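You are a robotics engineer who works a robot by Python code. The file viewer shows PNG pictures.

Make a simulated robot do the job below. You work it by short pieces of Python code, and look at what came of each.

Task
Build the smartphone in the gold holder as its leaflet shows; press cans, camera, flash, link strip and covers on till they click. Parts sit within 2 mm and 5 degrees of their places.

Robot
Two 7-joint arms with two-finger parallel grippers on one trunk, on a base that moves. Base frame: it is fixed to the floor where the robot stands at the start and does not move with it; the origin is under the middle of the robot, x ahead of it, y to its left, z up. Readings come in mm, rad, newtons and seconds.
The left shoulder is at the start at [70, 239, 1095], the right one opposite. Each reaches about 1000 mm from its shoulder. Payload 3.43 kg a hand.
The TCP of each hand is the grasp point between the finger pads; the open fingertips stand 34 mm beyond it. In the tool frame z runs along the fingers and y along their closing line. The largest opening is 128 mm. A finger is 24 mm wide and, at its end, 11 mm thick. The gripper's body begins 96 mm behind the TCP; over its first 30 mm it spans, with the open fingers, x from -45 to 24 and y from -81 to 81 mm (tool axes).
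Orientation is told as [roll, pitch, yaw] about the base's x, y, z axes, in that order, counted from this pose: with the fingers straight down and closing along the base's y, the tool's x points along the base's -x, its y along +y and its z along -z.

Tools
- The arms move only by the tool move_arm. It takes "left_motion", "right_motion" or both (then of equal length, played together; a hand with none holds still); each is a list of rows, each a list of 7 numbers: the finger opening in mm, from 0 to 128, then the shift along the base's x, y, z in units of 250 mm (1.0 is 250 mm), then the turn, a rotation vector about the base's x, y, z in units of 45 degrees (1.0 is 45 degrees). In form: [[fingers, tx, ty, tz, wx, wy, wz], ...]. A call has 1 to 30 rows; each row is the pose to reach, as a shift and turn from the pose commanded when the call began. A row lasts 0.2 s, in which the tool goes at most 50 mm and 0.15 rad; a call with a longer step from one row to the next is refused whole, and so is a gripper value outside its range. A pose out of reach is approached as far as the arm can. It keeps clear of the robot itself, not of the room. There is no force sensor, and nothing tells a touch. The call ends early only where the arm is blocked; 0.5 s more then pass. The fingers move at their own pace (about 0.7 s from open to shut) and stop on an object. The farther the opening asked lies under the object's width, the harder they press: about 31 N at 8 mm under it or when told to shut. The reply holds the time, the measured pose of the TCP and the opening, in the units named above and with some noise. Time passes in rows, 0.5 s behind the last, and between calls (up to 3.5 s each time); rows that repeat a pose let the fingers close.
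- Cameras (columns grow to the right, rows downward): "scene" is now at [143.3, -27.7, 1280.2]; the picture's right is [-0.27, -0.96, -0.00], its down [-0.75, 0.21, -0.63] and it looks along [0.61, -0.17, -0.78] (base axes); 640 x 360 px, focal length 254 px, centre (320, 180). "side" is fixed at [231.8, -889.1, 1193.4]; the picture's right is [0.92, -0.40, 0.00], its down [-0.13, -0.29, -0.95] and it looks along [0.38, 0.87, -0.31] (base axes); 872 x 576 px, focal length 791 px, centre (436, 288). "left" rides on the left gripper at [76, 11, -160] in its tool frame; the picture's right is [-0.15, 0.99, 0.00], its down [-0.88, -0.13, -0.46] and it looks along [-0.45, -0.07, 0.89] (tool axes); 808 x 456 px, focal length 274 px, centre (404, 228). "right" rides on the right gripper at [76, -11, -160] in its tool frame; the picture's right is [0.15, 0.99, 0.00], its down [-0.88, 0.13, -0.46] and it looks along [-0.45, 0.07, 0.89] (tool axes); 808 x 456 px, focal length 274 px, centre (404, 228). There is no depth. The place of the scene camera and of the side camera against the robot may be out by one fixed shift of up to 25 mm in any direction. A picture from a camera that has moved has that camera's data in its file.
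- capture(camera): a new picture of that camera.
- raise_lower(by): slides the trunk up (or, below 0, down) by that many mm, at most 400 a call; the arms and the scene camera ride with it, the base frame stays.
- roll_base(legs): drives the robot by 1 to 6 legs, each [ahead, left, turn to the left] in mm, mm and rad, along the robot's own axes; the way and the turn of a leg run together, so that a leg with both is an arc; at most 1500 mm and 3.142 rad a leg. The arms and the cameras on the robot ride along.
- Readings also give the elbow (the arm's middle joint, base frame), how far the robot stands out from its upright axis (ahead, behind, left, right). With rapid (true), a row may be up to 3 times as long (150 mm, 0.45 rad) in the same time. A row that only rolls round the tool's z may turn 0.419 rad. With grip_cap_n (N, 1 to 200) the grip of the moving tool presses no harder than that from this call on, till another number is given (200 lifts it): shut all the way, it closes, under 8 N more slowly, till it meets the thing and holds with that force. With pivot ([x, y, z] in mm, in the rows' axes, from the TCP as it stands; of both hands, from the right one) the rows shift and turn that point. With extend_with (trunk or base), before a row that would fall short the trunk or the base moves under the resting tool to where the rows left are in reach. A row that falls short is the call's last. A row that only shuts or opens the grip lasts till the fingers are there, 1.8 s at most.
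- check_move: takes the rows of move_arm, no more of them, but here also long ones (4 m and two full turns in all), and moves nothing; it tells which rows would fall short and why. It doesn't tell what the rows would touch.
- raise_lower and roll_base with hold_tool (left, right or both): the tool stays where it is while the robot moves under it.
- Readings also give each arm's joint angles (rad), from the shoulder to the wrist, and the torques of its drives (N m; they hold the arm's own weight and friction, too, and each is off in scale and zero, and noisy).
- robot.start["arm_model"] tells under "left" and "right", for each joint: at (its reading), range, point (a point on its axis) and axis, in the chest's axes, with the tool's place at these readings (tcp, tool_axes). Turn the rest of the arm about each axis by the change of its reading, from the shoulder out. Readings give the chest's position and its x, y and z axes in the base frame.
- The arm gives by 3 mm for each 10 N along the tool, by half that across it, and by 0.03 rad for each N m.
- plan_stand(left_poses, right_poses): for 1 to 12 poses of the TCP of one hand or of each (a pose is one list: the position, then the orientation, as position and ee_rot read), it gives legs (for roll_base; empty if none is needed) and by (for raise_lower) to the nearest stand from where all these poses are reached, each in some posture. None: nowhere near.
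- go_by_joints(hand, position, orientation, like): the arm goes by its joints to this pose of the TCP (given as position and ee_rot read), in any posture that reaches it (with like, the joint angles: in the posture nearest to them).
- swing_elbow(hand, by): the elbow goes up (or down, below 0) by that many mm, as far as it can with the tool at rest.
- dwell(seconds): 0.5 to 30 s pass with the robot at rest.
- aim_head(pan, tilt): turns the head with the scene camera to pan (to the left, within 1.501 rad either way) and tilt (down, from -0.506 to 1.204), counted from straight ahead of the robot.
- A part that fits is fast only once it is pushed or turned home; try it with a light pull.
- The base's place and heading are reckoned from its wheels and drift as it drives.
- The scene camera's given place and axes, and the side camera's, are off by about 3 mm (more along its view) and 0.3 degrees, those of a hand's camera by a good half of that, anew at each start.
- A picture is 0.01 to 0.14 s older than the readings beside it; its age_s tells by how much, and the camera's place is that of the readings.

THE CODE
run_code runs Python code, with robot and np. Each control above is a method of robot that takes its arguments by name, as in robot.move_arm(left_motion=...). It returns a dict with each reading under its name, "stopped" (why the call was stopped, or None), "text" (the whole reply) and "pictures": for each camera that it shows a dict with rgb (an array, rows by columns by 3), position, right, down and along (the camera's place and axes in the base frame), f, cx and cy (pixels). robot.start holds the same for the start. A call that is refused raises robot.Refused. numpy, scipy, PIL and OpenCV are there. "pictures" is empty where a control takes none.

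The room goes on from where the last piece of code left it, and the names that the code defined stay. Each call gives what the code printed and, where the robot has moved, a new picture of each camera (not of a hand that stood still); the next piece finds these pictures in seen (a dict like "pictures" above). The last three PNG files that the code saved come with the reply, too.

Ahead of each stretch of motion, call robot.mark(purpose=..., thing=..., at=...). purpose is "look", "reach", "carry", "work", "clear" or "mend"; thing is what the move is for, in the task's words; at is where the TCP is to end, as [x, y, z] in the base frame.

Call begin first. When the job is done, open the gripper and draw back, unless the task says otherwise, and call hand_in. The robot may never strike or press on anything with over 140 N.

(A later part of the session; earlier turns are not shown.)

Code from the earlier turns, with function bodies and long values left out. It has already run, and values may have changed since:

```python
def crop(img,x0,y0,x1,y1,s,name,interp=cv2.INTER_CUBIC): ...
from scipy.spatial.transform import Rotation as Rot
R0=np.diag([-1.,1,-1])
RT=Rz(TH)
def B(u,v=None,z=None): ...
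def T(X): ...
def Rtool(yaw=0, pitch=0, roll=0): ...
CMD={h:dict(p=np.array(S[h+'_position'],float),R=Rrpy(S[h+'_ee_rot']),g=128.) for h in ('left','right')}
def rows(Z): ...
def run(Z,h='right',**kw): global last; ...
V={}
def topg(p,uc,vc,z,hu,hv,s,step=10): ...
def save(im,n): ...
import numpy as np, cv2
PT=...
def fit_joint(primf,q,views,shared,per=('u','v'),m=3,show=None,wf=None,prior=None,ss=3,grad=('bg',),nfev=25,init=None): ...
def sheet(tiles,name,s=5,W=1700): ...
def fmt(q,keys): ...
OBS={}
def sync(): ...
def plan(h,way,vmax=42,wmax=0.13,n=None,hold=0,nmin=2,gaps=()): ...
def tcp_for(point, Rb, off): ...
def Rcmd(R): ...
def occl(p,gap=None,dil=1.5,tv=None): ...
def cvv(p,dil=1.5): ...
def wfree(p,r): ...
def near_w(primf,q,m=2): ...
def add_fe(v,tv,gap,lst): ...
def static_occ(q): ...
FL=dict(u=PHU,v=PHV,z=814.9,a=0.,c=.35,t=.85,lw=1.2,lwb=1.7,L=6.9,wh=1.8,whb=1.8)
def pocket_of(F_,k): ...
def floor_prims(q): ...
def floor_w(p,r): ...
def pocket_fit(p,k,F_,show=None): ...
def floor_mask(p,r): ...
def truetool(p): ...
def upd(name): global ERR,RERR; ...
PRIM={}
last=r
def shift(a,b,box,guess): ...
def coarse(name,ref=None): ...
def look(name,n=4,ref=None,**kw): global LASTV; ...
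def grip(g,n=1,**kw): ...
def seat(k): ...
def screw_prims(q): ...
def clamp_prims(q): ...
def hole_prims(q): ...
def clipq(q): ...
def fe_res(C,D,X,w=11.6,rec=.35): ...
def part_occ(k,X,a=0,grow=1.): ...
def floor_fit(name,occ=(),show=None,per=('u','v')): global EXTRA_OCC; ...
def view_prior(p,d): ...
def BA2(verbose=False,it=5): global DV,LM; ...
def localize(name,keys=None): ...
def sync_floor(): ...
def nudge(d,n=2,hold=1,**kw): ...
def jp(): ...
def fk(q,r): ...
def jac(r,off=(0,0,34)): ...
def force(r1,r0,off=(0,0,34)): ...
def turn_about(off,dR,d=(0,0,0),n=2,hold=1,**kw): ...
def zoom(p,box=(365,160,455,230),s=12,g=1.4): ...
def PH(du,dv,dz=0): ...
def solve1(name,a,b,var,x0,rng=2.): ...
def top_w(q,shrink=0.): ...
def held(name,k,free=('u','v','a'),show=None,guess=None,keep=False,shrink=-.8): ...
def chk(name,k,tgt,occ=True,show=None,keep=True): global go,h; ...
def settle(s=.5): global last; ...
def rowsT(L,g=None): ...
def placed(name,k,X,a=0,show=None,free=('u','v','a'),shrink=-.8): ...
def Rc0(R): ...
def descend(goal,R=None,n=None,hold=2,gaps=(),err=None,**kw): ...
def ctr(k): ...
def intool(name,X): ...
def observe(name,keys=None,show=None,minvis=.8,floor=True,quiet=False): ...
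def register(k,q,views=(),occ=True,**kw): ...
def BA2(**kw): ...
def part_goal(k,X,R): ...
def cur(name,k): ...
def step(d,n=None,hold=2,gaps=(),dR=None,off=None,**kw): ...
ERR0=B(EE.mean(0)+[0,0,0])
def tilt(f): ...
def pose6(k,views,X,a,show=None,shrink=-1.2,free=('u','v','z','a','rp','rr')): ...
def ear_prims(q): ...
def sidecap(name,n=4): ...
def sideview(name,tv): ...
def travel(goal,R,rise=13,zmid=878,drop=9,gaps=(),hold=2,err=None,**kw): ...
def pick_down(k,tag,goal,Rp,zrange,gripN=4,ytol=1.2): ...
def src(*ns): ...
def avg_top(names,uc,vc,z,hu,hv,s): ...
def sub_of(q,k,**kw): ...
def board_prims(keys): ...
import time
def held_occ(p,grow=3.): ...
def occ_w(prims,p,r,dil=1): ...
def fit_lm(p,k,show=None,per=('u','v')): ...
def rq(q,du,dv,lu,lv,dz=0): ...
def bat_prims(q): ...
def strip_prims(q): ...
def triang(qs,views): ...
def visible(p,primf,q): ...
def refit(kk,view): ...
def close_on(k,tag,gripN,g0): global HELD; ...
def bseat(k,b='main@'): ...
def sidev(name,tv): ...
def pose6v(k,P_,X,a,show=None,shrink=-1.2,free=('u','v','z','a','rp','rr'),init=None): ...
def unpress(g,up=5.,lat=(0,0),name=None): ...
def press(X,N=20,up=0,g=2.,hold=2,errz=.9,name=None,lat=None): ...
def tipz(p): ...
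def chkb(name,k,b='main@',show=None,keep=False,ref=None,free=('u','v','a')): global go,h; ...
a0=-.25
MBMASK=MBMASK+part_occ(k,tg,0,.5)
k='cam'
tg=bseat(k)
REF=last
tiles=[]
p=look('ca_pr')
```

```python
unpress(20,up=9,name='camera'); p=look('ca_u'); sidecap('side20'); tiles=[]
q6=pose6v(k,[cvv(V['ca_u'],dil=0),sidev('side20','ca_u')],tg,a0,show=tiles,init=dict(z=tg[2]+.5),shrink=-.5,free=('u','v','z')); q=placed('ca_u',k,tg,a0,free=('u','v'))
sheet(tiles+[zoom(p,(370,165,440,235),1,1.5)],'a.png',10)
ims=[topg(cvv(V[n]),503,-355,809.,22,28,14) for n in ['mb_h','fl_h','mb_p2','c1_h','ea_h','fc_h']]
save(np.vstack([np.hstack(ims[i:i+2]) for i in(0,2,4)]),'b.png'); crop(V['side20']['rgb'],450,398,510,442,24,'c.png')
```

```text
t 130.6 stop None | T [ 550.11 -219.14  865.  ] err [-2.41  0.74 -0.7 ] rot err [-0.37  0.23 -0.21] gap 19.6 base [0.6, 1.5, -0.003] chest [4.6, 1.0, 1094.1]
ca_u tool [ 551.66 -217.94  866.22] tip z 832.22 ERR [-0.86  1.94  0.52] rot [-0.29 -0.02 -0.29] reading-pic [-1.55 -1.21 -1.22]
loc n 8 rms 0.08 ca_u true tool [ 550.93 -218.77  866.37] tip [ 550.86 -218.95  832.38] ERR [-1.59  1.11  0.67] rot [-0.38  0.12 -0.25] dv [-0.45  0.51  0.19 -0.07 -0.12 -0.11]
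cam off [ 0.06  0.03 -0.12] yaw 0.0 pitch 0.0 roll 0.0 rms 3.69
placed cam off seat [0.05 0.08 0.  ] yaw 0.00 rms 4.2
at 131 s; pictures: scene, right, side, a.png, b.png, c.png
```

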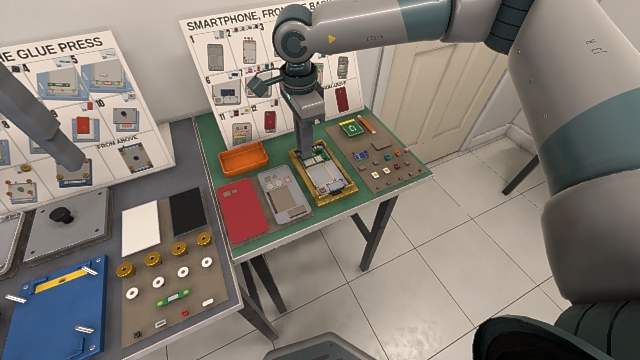

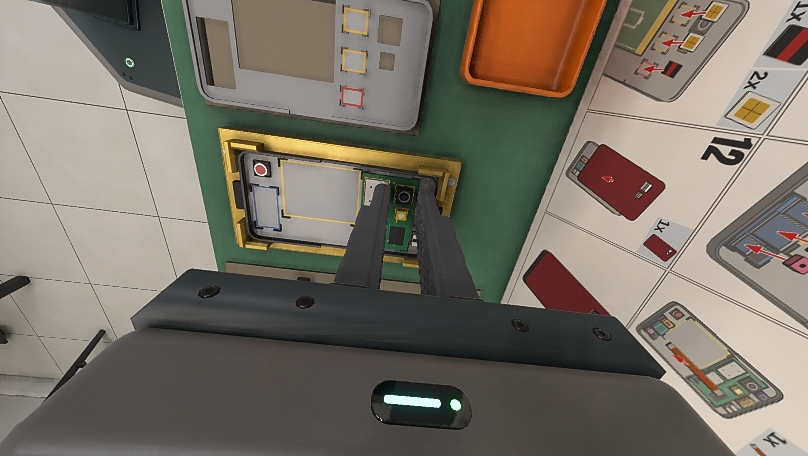

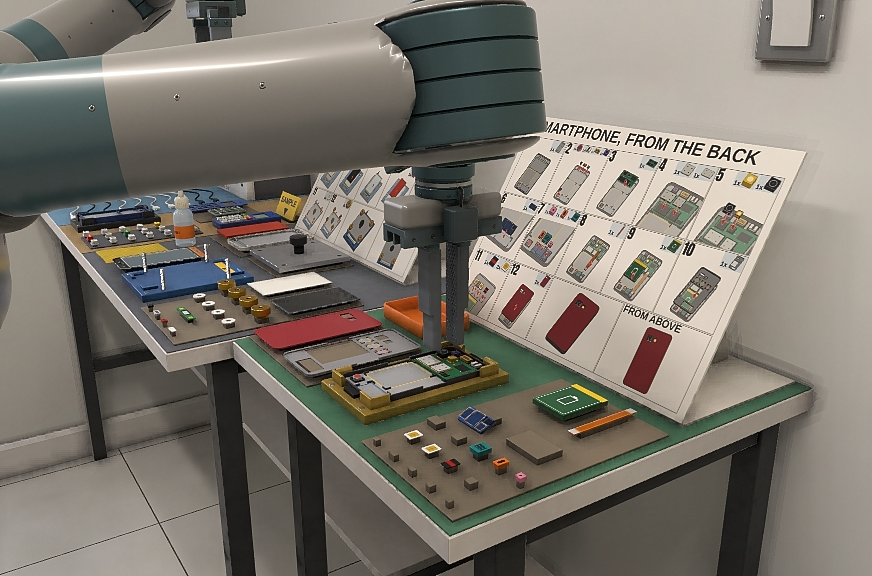

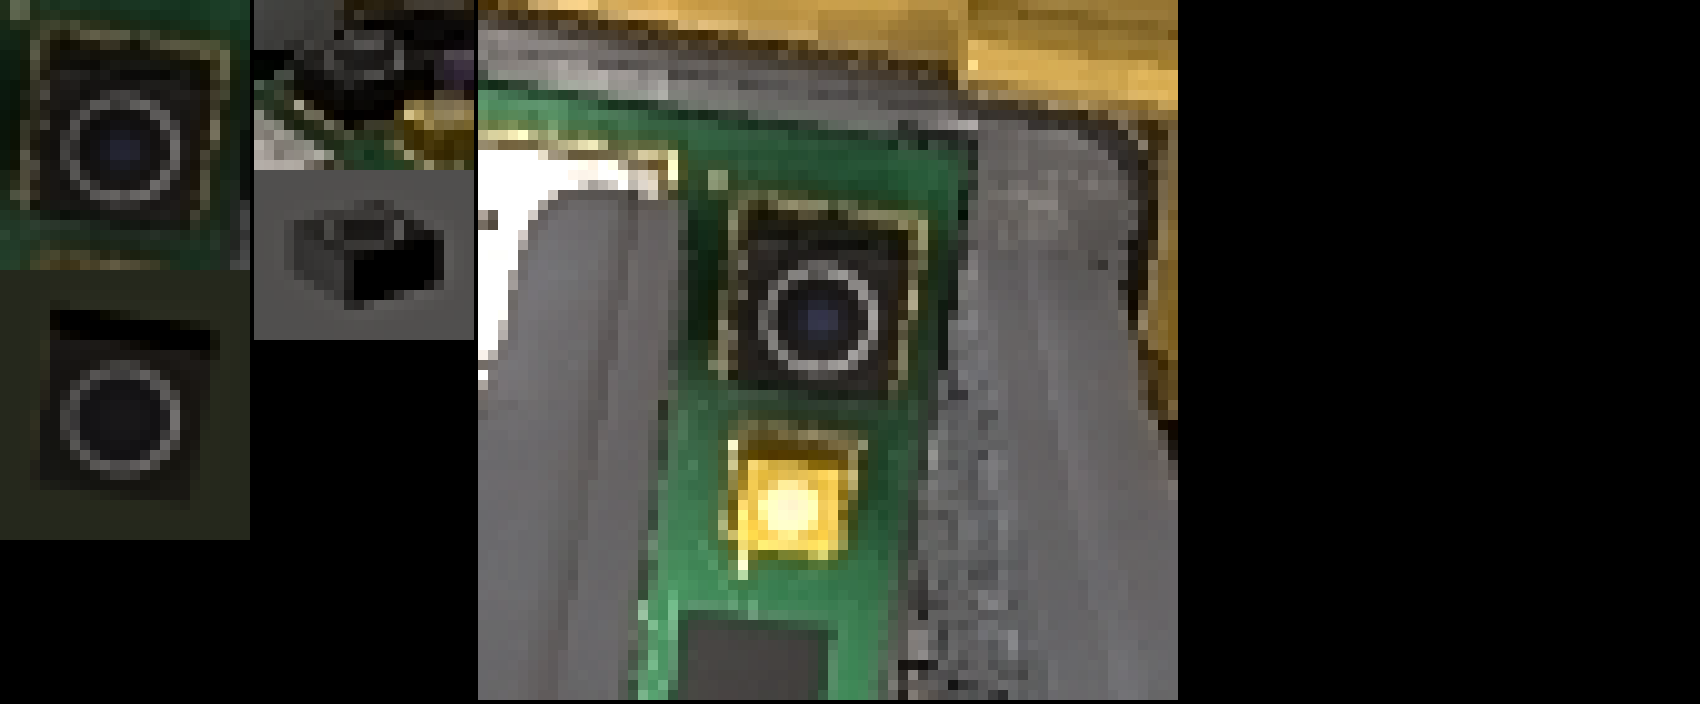

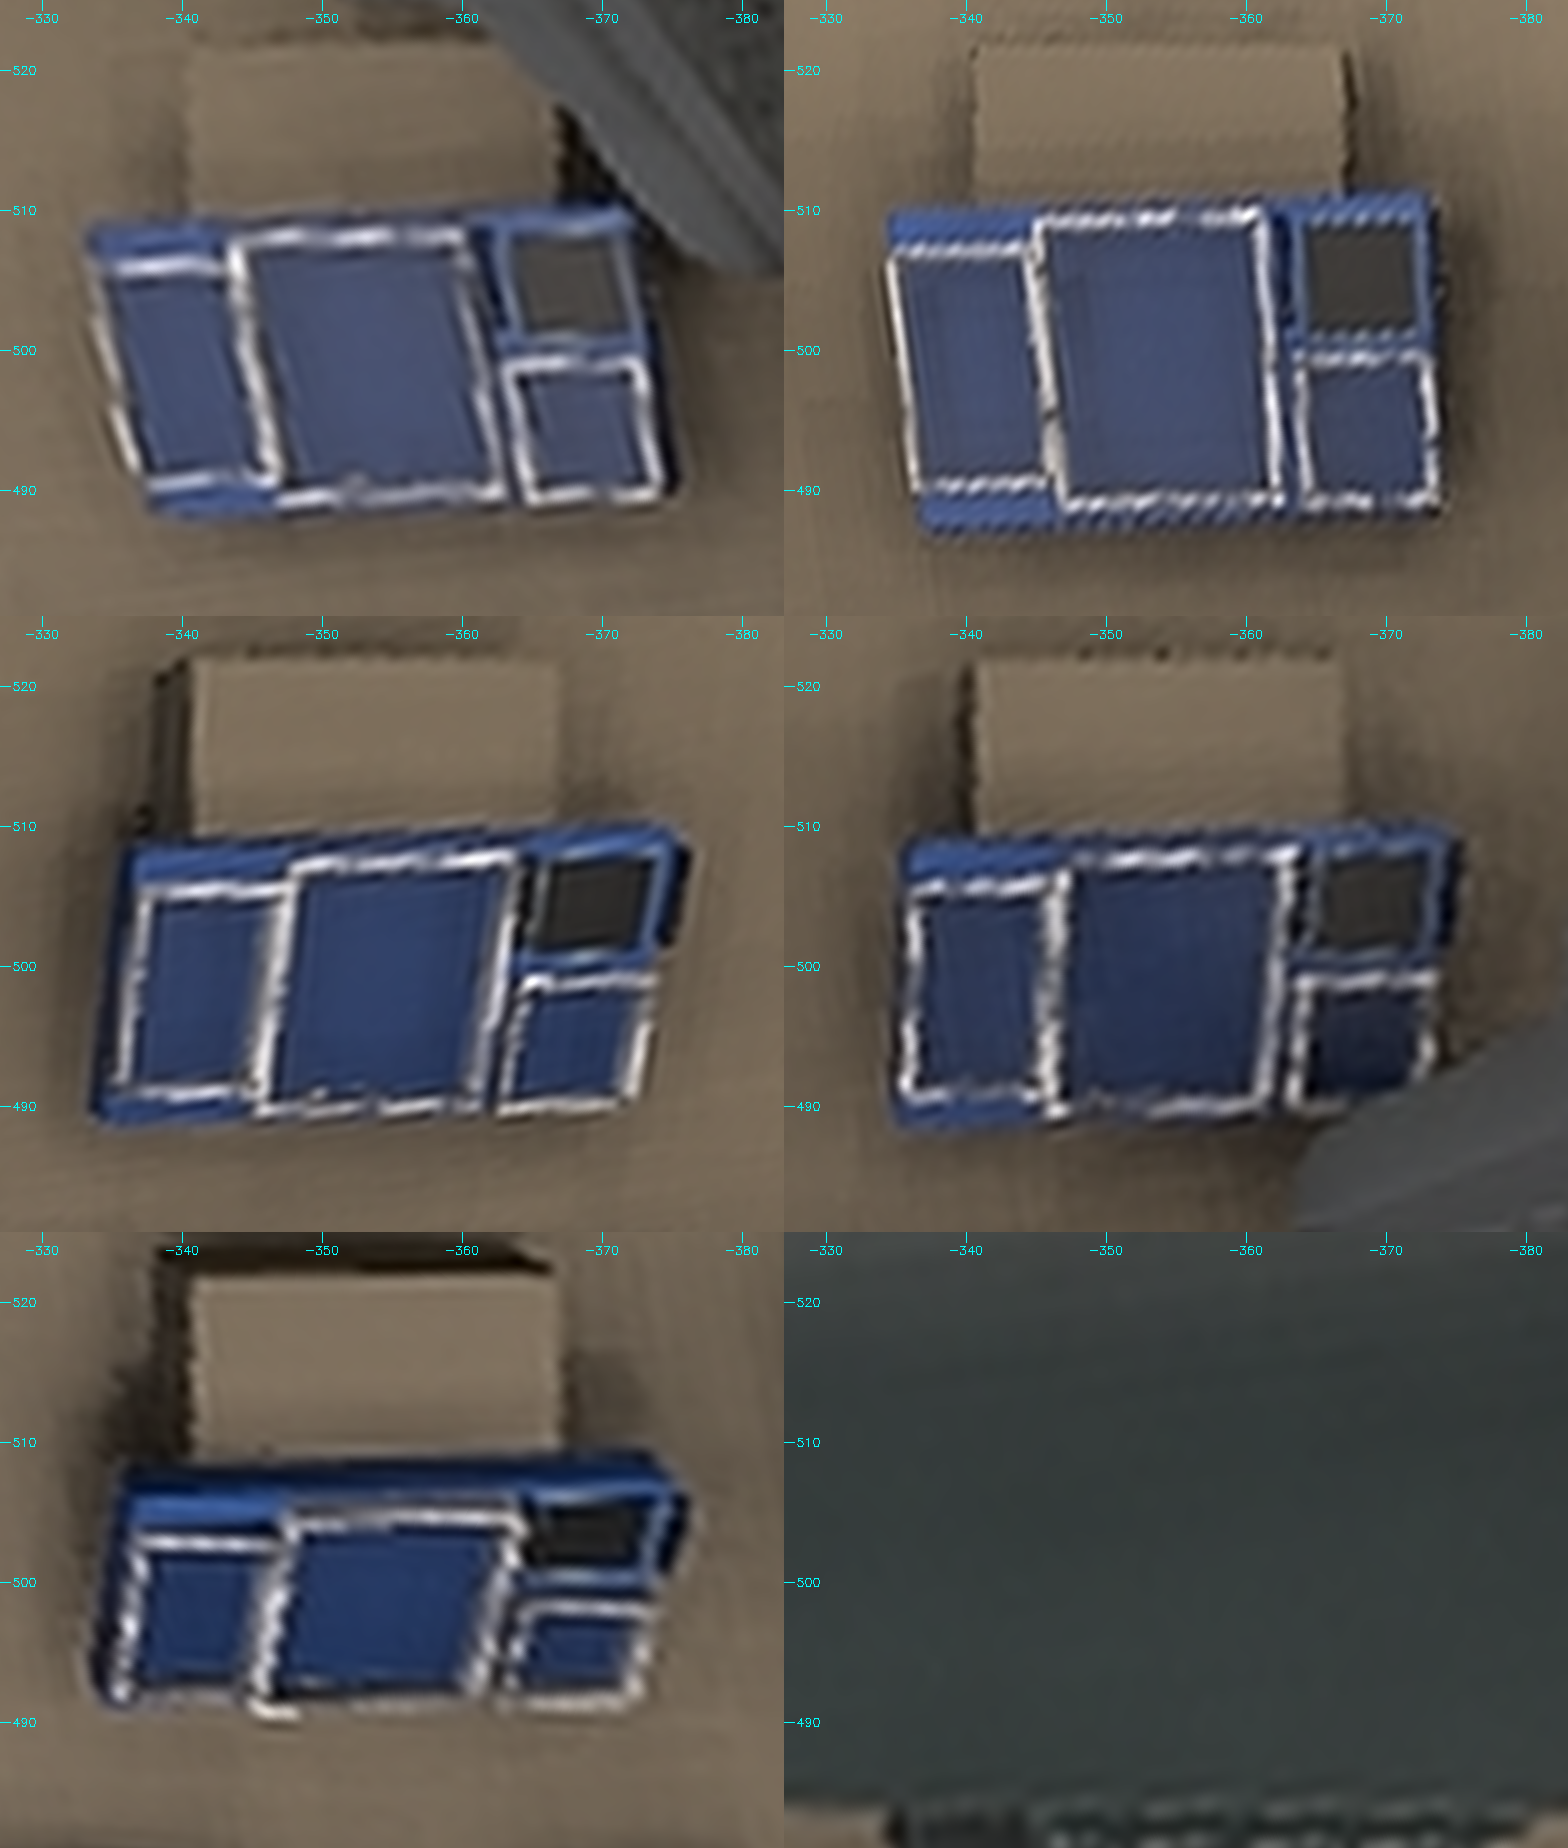

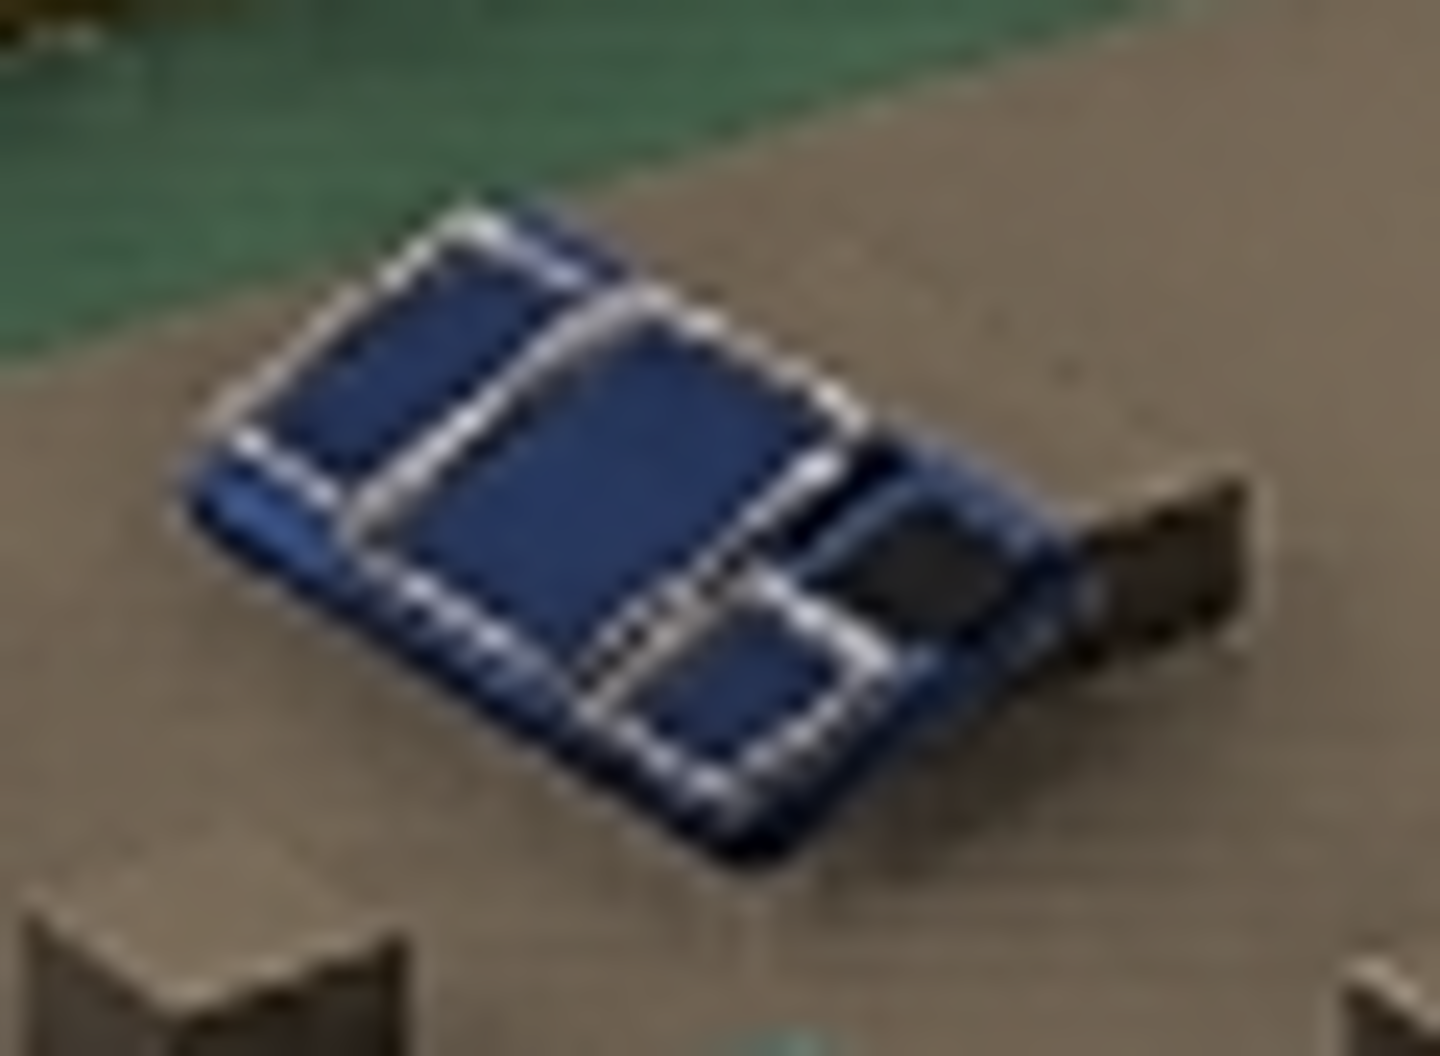

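```python
register('cam',q,['ca_u']); MBMASK=MBMASK+part_occ('cam',tg,0,.5); PT['main@']['mask']=MBMASK
SF=['usb','spk','mic']
_sub=board_prims(SF)
def sub_flat(q): return [(('d2',)+x[1:] if (x[0]=='d1' and i>6) else x) for i,x in enumerate(_sub(q))]
def rot_of(q): return Rot.from_euler('z',q['a'],degrees=True).as_matrix()@Rot.from_euler('xy',[q.get('rr',0),q.get('rp',0)],degrees=True).as_matrix()
def tilt2(f):
    def g(q):
        c=np.array([q['u'],q['v'],q['z']]); R=rot_of(q); return [(x[0],(x[1]-c)@R.T+c)+tuple(x[2:]) for x in f(dict(q,a=0.))]
    return g
sub_prims=tilt2(sub_flat)
SB=dict(kind='box',u=499.3,v=-354.7,z=808.7,a=2.,rp=-21.,rr=0.,lu=20.,lv=38.,h=2.9,lw=.2,c=.5,t=.7,wh=1.25,gc=.5,gl=7.8,gh=1.,
  usb_u=0.,usb_v=13.6,usb_lu=13.,usb_lv=8.,spk_u=0.,spk_v=1.,spk_lu=16.,spk_lv=14.,mic_u=-4.7,mic_v=-13.6,mic_lu=8.,mic_lv=8.,con_u=5.3,con_v=-14.,con_lu=8.,con_lv=9.)
print([x[0] for x in sub_flat(SB)][:14])
names=['mb_h','fl_h','mb_p2','c1_h','ea_h','side20']; vs=[cvv(V[n]) for n in names]; tiles=[]; t0=time.time()
for it in range(3):
    sh=['a','rp','rr'] if it==0 else ['a','rp','rr','lu','lv','h','c','t','wh','gh','gc']+[kk+s for kk in SF+['con'] for s in('_u','_v')]
    o,e=fit_joint(sub_prims,SB,vs,sh,wf=near_w(sub_prims,SB,2),show=tiles if it==2 else None,nfev=7,prior=dict(a=1,rp=.5,rr=.5)); X=triang(o,vs); SB=dict(o[0],u=X[0],v=X[1],z=X[2])
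print(time.time()-t0,e,fmt(SB,['u','v','z']+sh)); sheet(tiles,'a.png',6)
```

```text
{'cam@': (0.0, 0.0)}
['body_s0', 'body_s1', 'body_s2', 'body_s3', 'body', 'line', 'd1', 'line', 'd2', 'line', 'd2', 'line', 'd2', 'g_s']
triang [ 498.86 -354.55  809.1 ] [0.04, 0.11, 0.06, 0.04, 0.15, 0.09]
triang [ 499.02 -354.43  808.82] [0.01, 0.04, 0.05, 0.04, 0.06, 0.1]
triang [ 499.04 -354.43  808.75] [0.01, 0.04, 0.04, 0.03, 0.06, 0.1]
61.489980936050415 14.169697706676088 u=499.04 v=-354.43 z=808.75 a=1.98 rp=-22.91 rr=0.07 lu=19.86 lv=37.81 h=2.73 c=0.45 t=0.63 wh=1.82 gh=1.39 gc=0.58 usb_u=-0.06 usb_v=13.78 spk_u=-0.03 spk_v=0.51 mic_u=-4.76 mic_v=-13.92 con_u=5.15 con_v=-13.91
at 131 s; pictures: a.png
```

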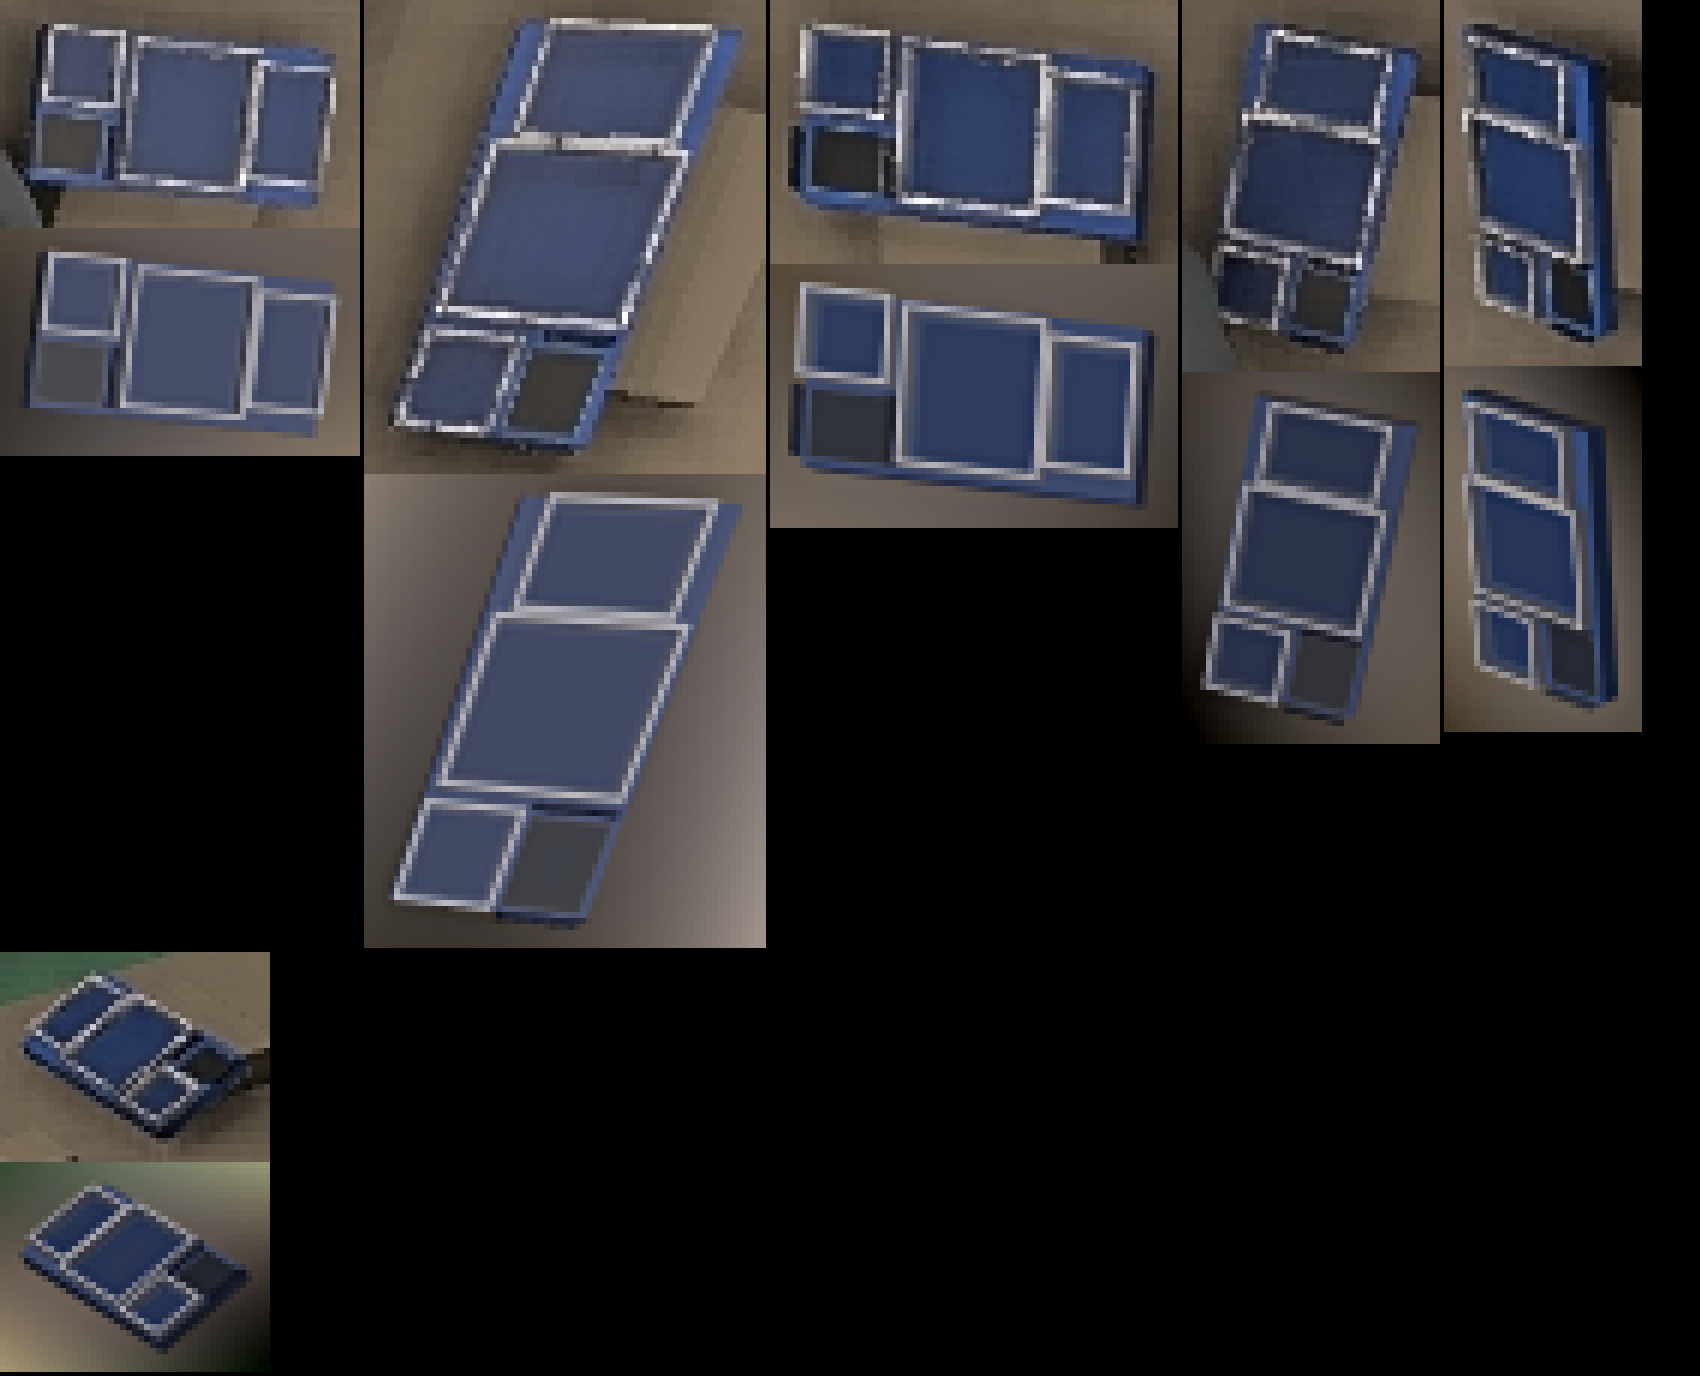

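```python
SB.update(h=2.9,rr=0.,wh=1.9); PT['sub']=dict(SB,minvis=.5); PRIM['sub']=sub_prims; LM['sub']=ctr('sub'); OBS['sub']={}
for n in ['mb_h','fl_h','mb_p2','c1_h','ca_h']: observe(n,['sub'],floor=False)
k='sub'; Rp=Rtool(SB['a'],SB['rp'],0); SOFF=np.array([14.,.3,33.75]); goal=tcp_for(ctr(k),Rp,SOFF); hov=goal-Rp[:,2]*6.5; print(T(goal),T(hov))
def travel_rows(goal,R,rise=13,zmid=878,drop=9,gaps=(),hold=2,err=None,f0=.0,f1=1.):
    c=CMD['right']['p']; g=goal-(ERR0 if err is None else err); R1=Rc0(R); w=Rot.from_matrix(R1@CMD['right']['R'].T).as_rotvec(); Rf=lambda f:Rot.from_rotvec(w*f).as_matrix()@CMD['right']['R']
    mid=(c+g)/2; mid[2]=max(zmid,c[2]+rise+3,g[2]+drop+3)
    return plan('right',[(c+[0,0,rise],Rf(f0)),(mid,Rf(.5)),(g-R[:,2]*drop,Rf(f1)),(g,R1)],hold=hold,gaps=gaps,wmax=.19,vmax=45)
Z=travel_rows(hov,Rp,rise=8,zmid=882,drop=10,gaps=[(4,45)],f0=.06,f1=.96); print(len(Z))
r=robot.check_move(right_motion=rows(Z)); print(r['text'])
c=CMD['right']
for z in Z:
    R_=Rot.from_rotvec(z[4:]).as_matrix()@c['R']; P=np.array([T(c['p']+z[1:4]+R_@[x,y,35]) for x in(-12,12) for y in(-34,34)]); print(T(c['p']+z[1:4]).round(0),'low %.0f'%P[:,2].min(),end=' | ')
ims=[topg(cvv(V[n]),440,-255,818.5,25,35,12) for n in ['mb_r','c2_h']]+[topg(cvv(V[n]),440,-255,823.4,25,35,12) for n in ['mb_r','c2_h']]
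save(np.vstack([np.hstack(ims[:2]),np.hstack(ims[2:])]),'a.png'); print(seat('sub'),FL['u'],FL['v'])
```

```text
{'sub': (0.0, -0.02)}
{'sub': (0.02, -0.04)}
{'sub': (0.0, -0.02)}
{'sub': (0.01, 0.04)}
{'sub': (0.08, -0.01)}
[ 498.81258478 -354.73500662  845.28748947] [ 496.28407627 -354.82247265  851.27489244]
21
every row is in reach
[ 553. -220.  866.] low 831 | [ 553. -220.  869.] low 834 | [ 553. -220.  872.] low 837 | [ 552. -220.  875.] low 839 | [ 550. -225.  877.] low 840 | [ 546. -236.  879.] low 841 | [ 540. -250.  880.] low 842 | [ 534. -266.  881.] low 842 | [ 528. -282.  882.] low 843 | [ 522. -294.  882.] low 842 | [ 515. -309.  880.] low 841 | [ 508. -325.  877.] low 838 | [ 502. -339.  873.] low 834 | [ 497. -349.  868.] low 829 | [ 494. -354.  863.] low 825 | [ 494. -356.  859.] low 822 | [ 496. -356.  855.] low 817 | [ 497. -356.  851.] low 814 | [ 498. -355.  850.] low 813 | [ 498. -355.  850.] low 813 | [ 498. -355.  850.] low 813 | [ 439.42090396 -247.81931016  813.38642916] 500.39656268414757 -238.7491709210949
at 131 s; pictures: scene, side, a.png
```

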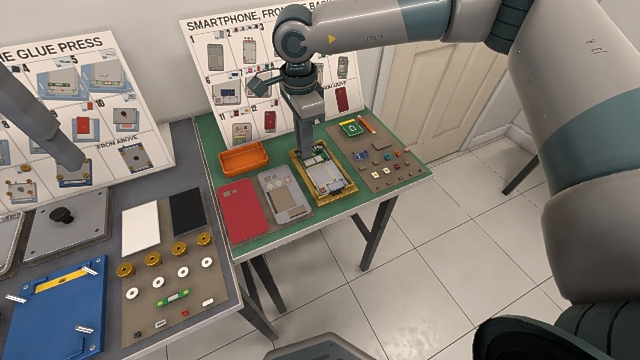

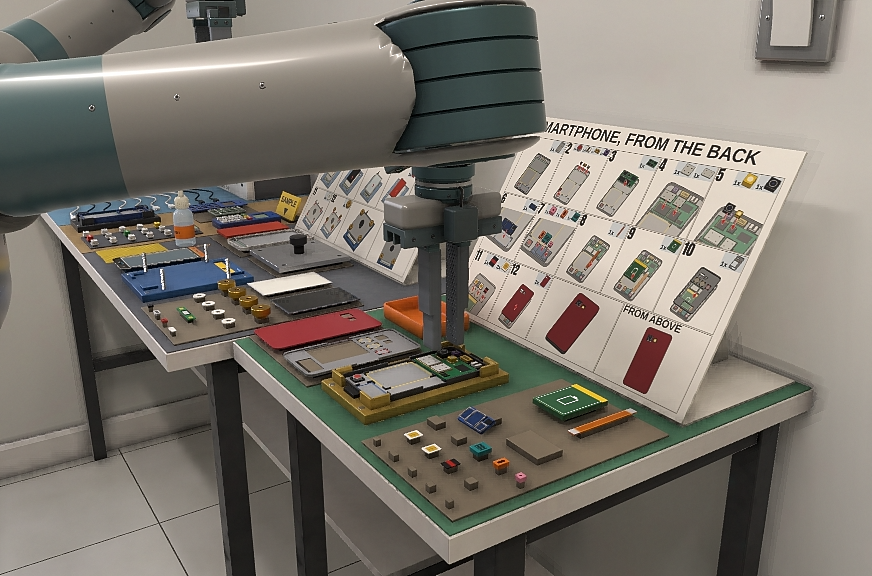

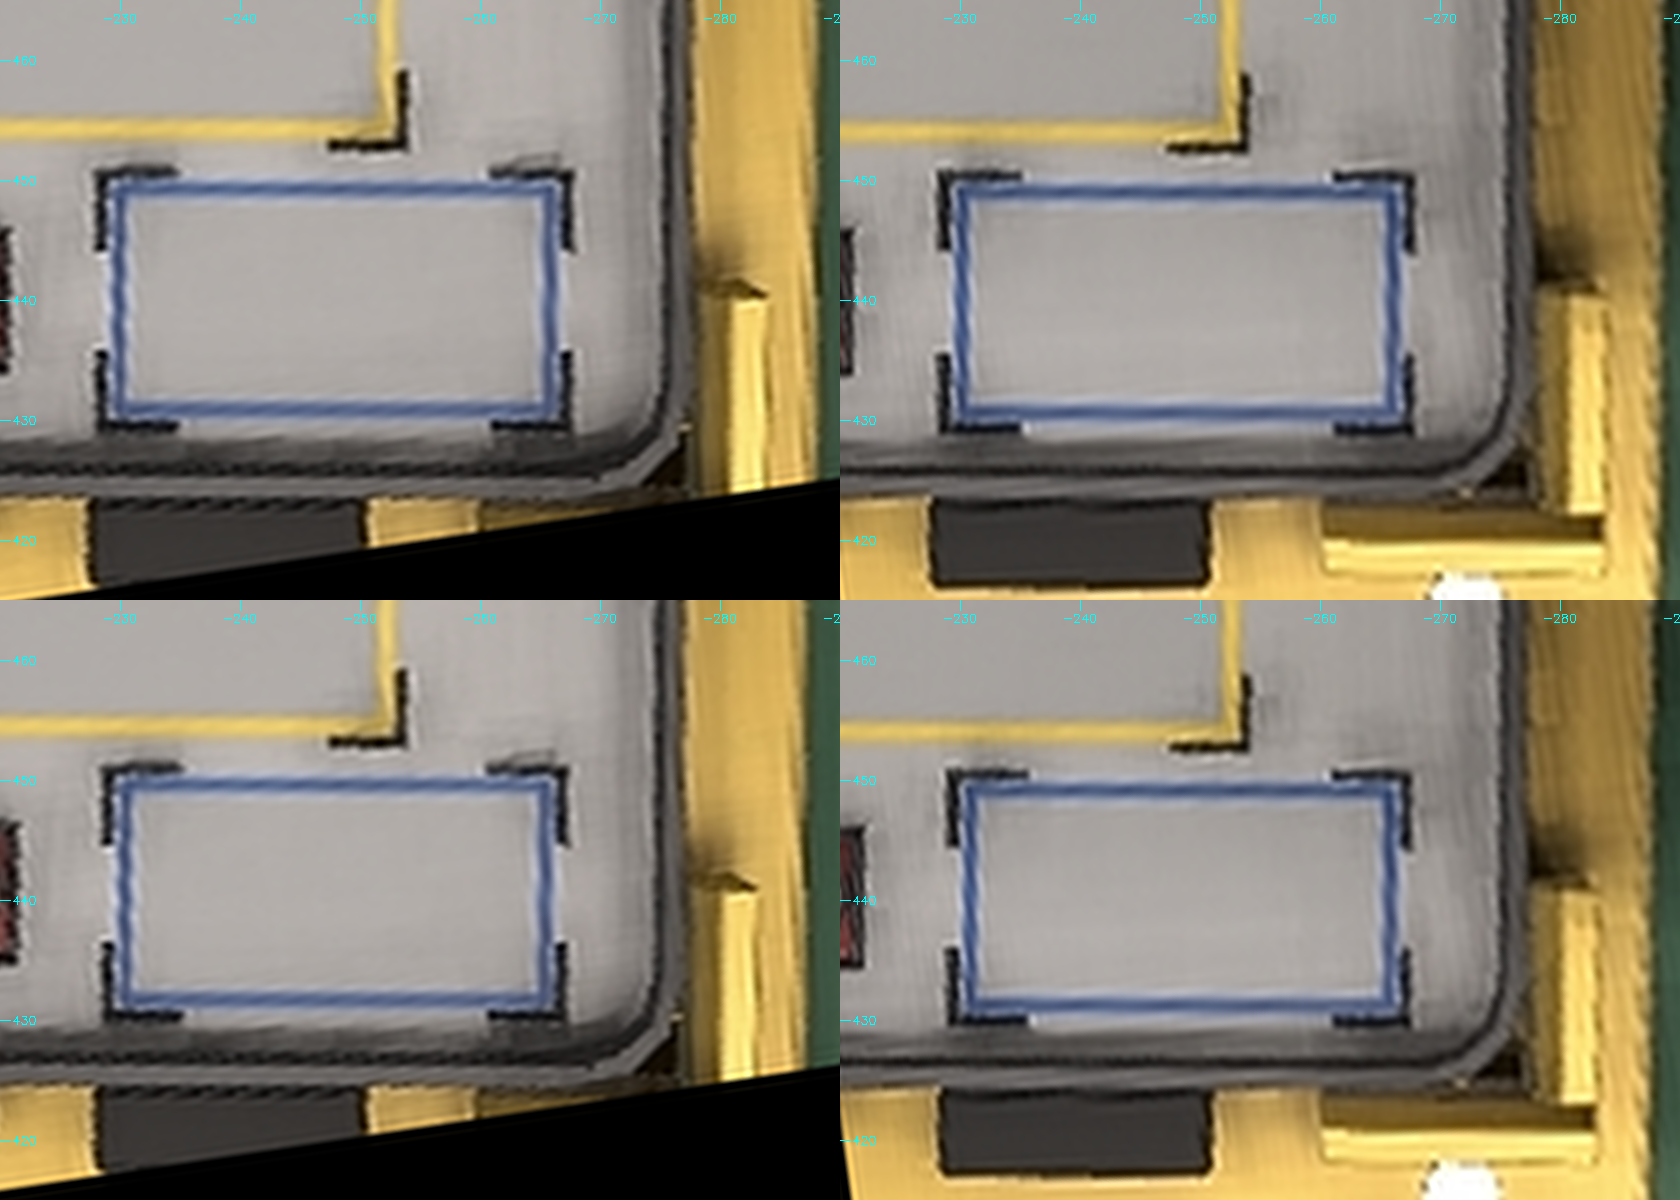

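```python
SOFF=np.array([14.5,.3,33.75]); goal=tcp_for(ctr(k),Rp,SOFF); hov=goal-Rp[:,2]*6.5
robot.mark(purpose='reach',thing='sub board',at=goal.tolist())
run(travel_rows(hov,Rp,rise=8,zmid=882,drop=10,gaps=[(4,45)],f0=.06,f1=.96)); p=look('sb_h',ref='mb_h'); print('in tool',intool('sb_h',ctr(k)).round(2)); jp()
tiles=[]; a=fit_lm(cvv(p),'sub',tiles,per=('u','v','a','rp','rr')); print(fmt(a,['u','v','a','rp','rr'])); sheet(tiles+[zoom(p,(350,140,460,230),1,1.4)],'a.png',8)
```

```text
t 135.5 stop None | T [ 496.76 -355.6   851.7 ] err [-1.36 -0.15  1.13] rot err [ 0.02  0.16 -0.21] gap 45.0 base [0.6, 1.5, -0.003] chest [3.1, 0.7, 1095.8]
sb_h tool [ 496.43 -354.37  851.42] tip z 820.07 ERR [-1.69  1.08  0.85] rot [ 0.14  0.16 -0.1 ] reading-pic [ 0.32 -1.24  0.28]
loc n 21 rms 0.12 sb_h true tool [ 496.23 -354.84  851.65] tip [ 509.36 -354.34  820.29] ERR [-1.89  0.61  1.08] rot [ 0.08  0.18 -0.21] dv [-0.08  0.07 -0.34  0.03 -0.12  0.02]
in tool [13.98  0.2  40.66]
[1.777, 1.009, -1.911, 2.272, -1.965, 1.189, -1.99] [17.73, -2.83, 8.36, -0.76, -0.46, -0.32, 0.05] [322.1, -583.9, 1136.8]
u=498.90 v=-354.41 a=2.27 rp=-21.17 rr=0.36
at 135 s; pictures: scene, right, side, a.png
```

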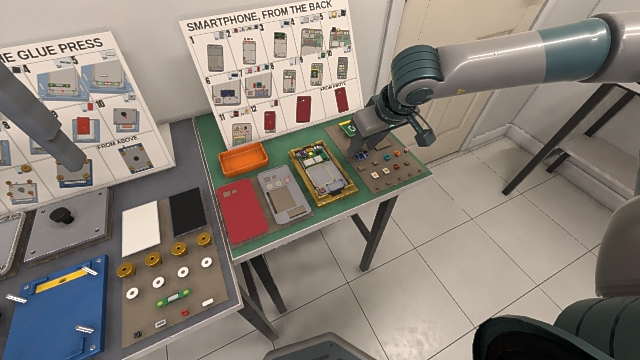

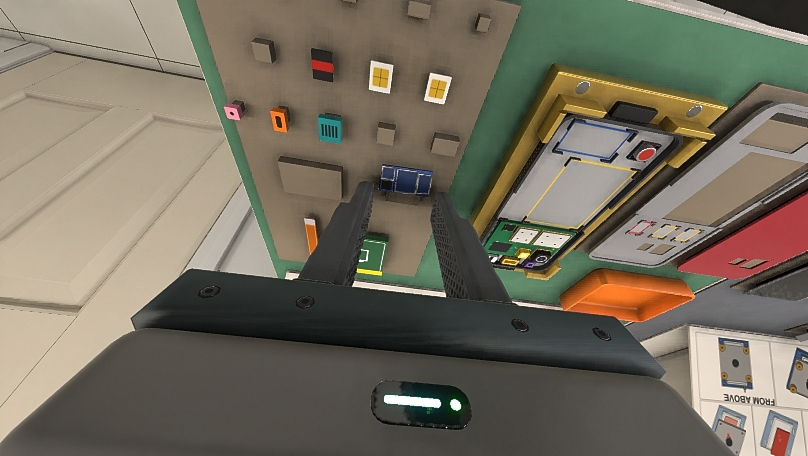

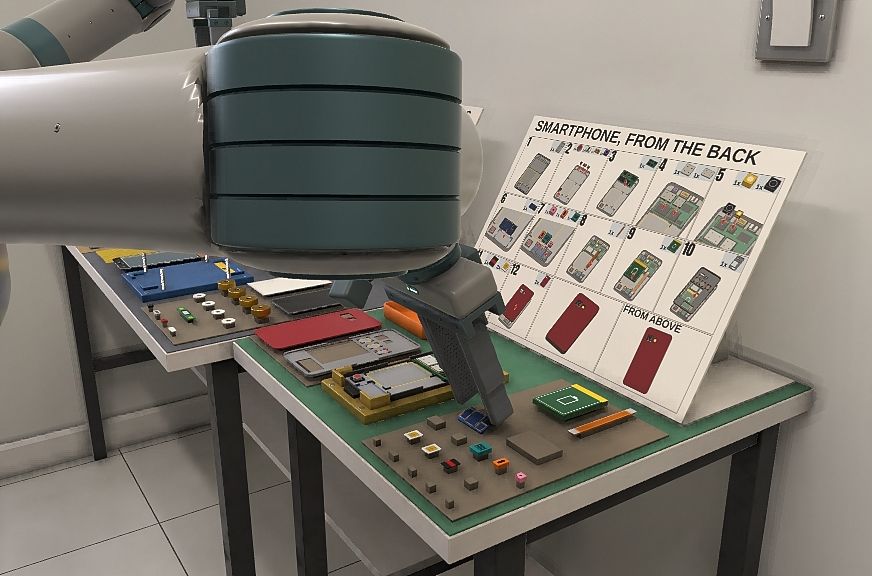

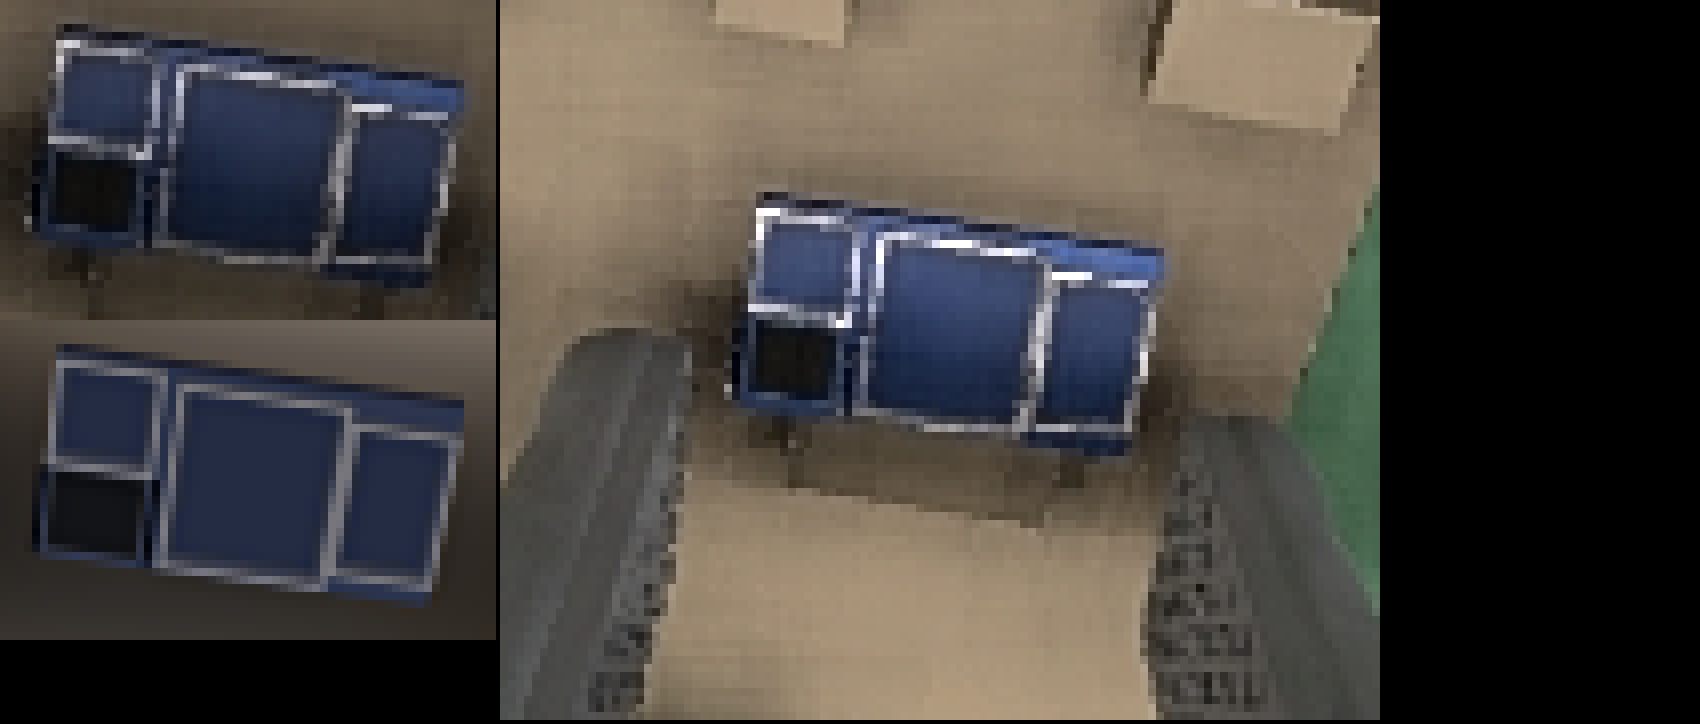

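```python
descend(goal,Rp); p=look('sb_d'); g0=intool('sb_d',ctr(k)); print('in tool',g0.round(2))
pos,R=truetool(p); print('rel rot',np.degrees(Rot.from_matrix(R.T@RT@rot_of(PT[k])@R0).as_rotvec()).round(2))
save(zoom(p,(360,155,450,225),12,1.5),'a.png')
```

```text
step [ 3.04  0.12 -6.17]
t 136.5 stop None | T [ 498.97 -354.57  845.3 ] err [-2.19  0.76  0.9 ] rot err [-0.07 -0.13  0.11] gap 45.0 base [0.6, 1.5, -0.003] chest [3.1, 0.7, 1095.8]
sb_d tool [ 499.67 -353.91  846.78] tip z 815.52 ERR [-1.49  1.42  2.38] rot [ 0.12 -0.06  0.07] reading-pic [-0.7  -0.66 -1.48]
loc n 20 rms 0.11 sb_d true tool [ 499.39 -354.78  844.89] tip [ 512.72 -354.29  813.61] ERR [-1.77  0.54  0.49] rot [ 0.03 -0.01  0.06] dv [-0.52 -1.56  0.92  0.07 -0.06 -0.05]
in tool [14.48  0.4  33.11]
rel rot [0.05 0.18 0.26]
at 137 s; pictures: scene, right, side, a.png
```

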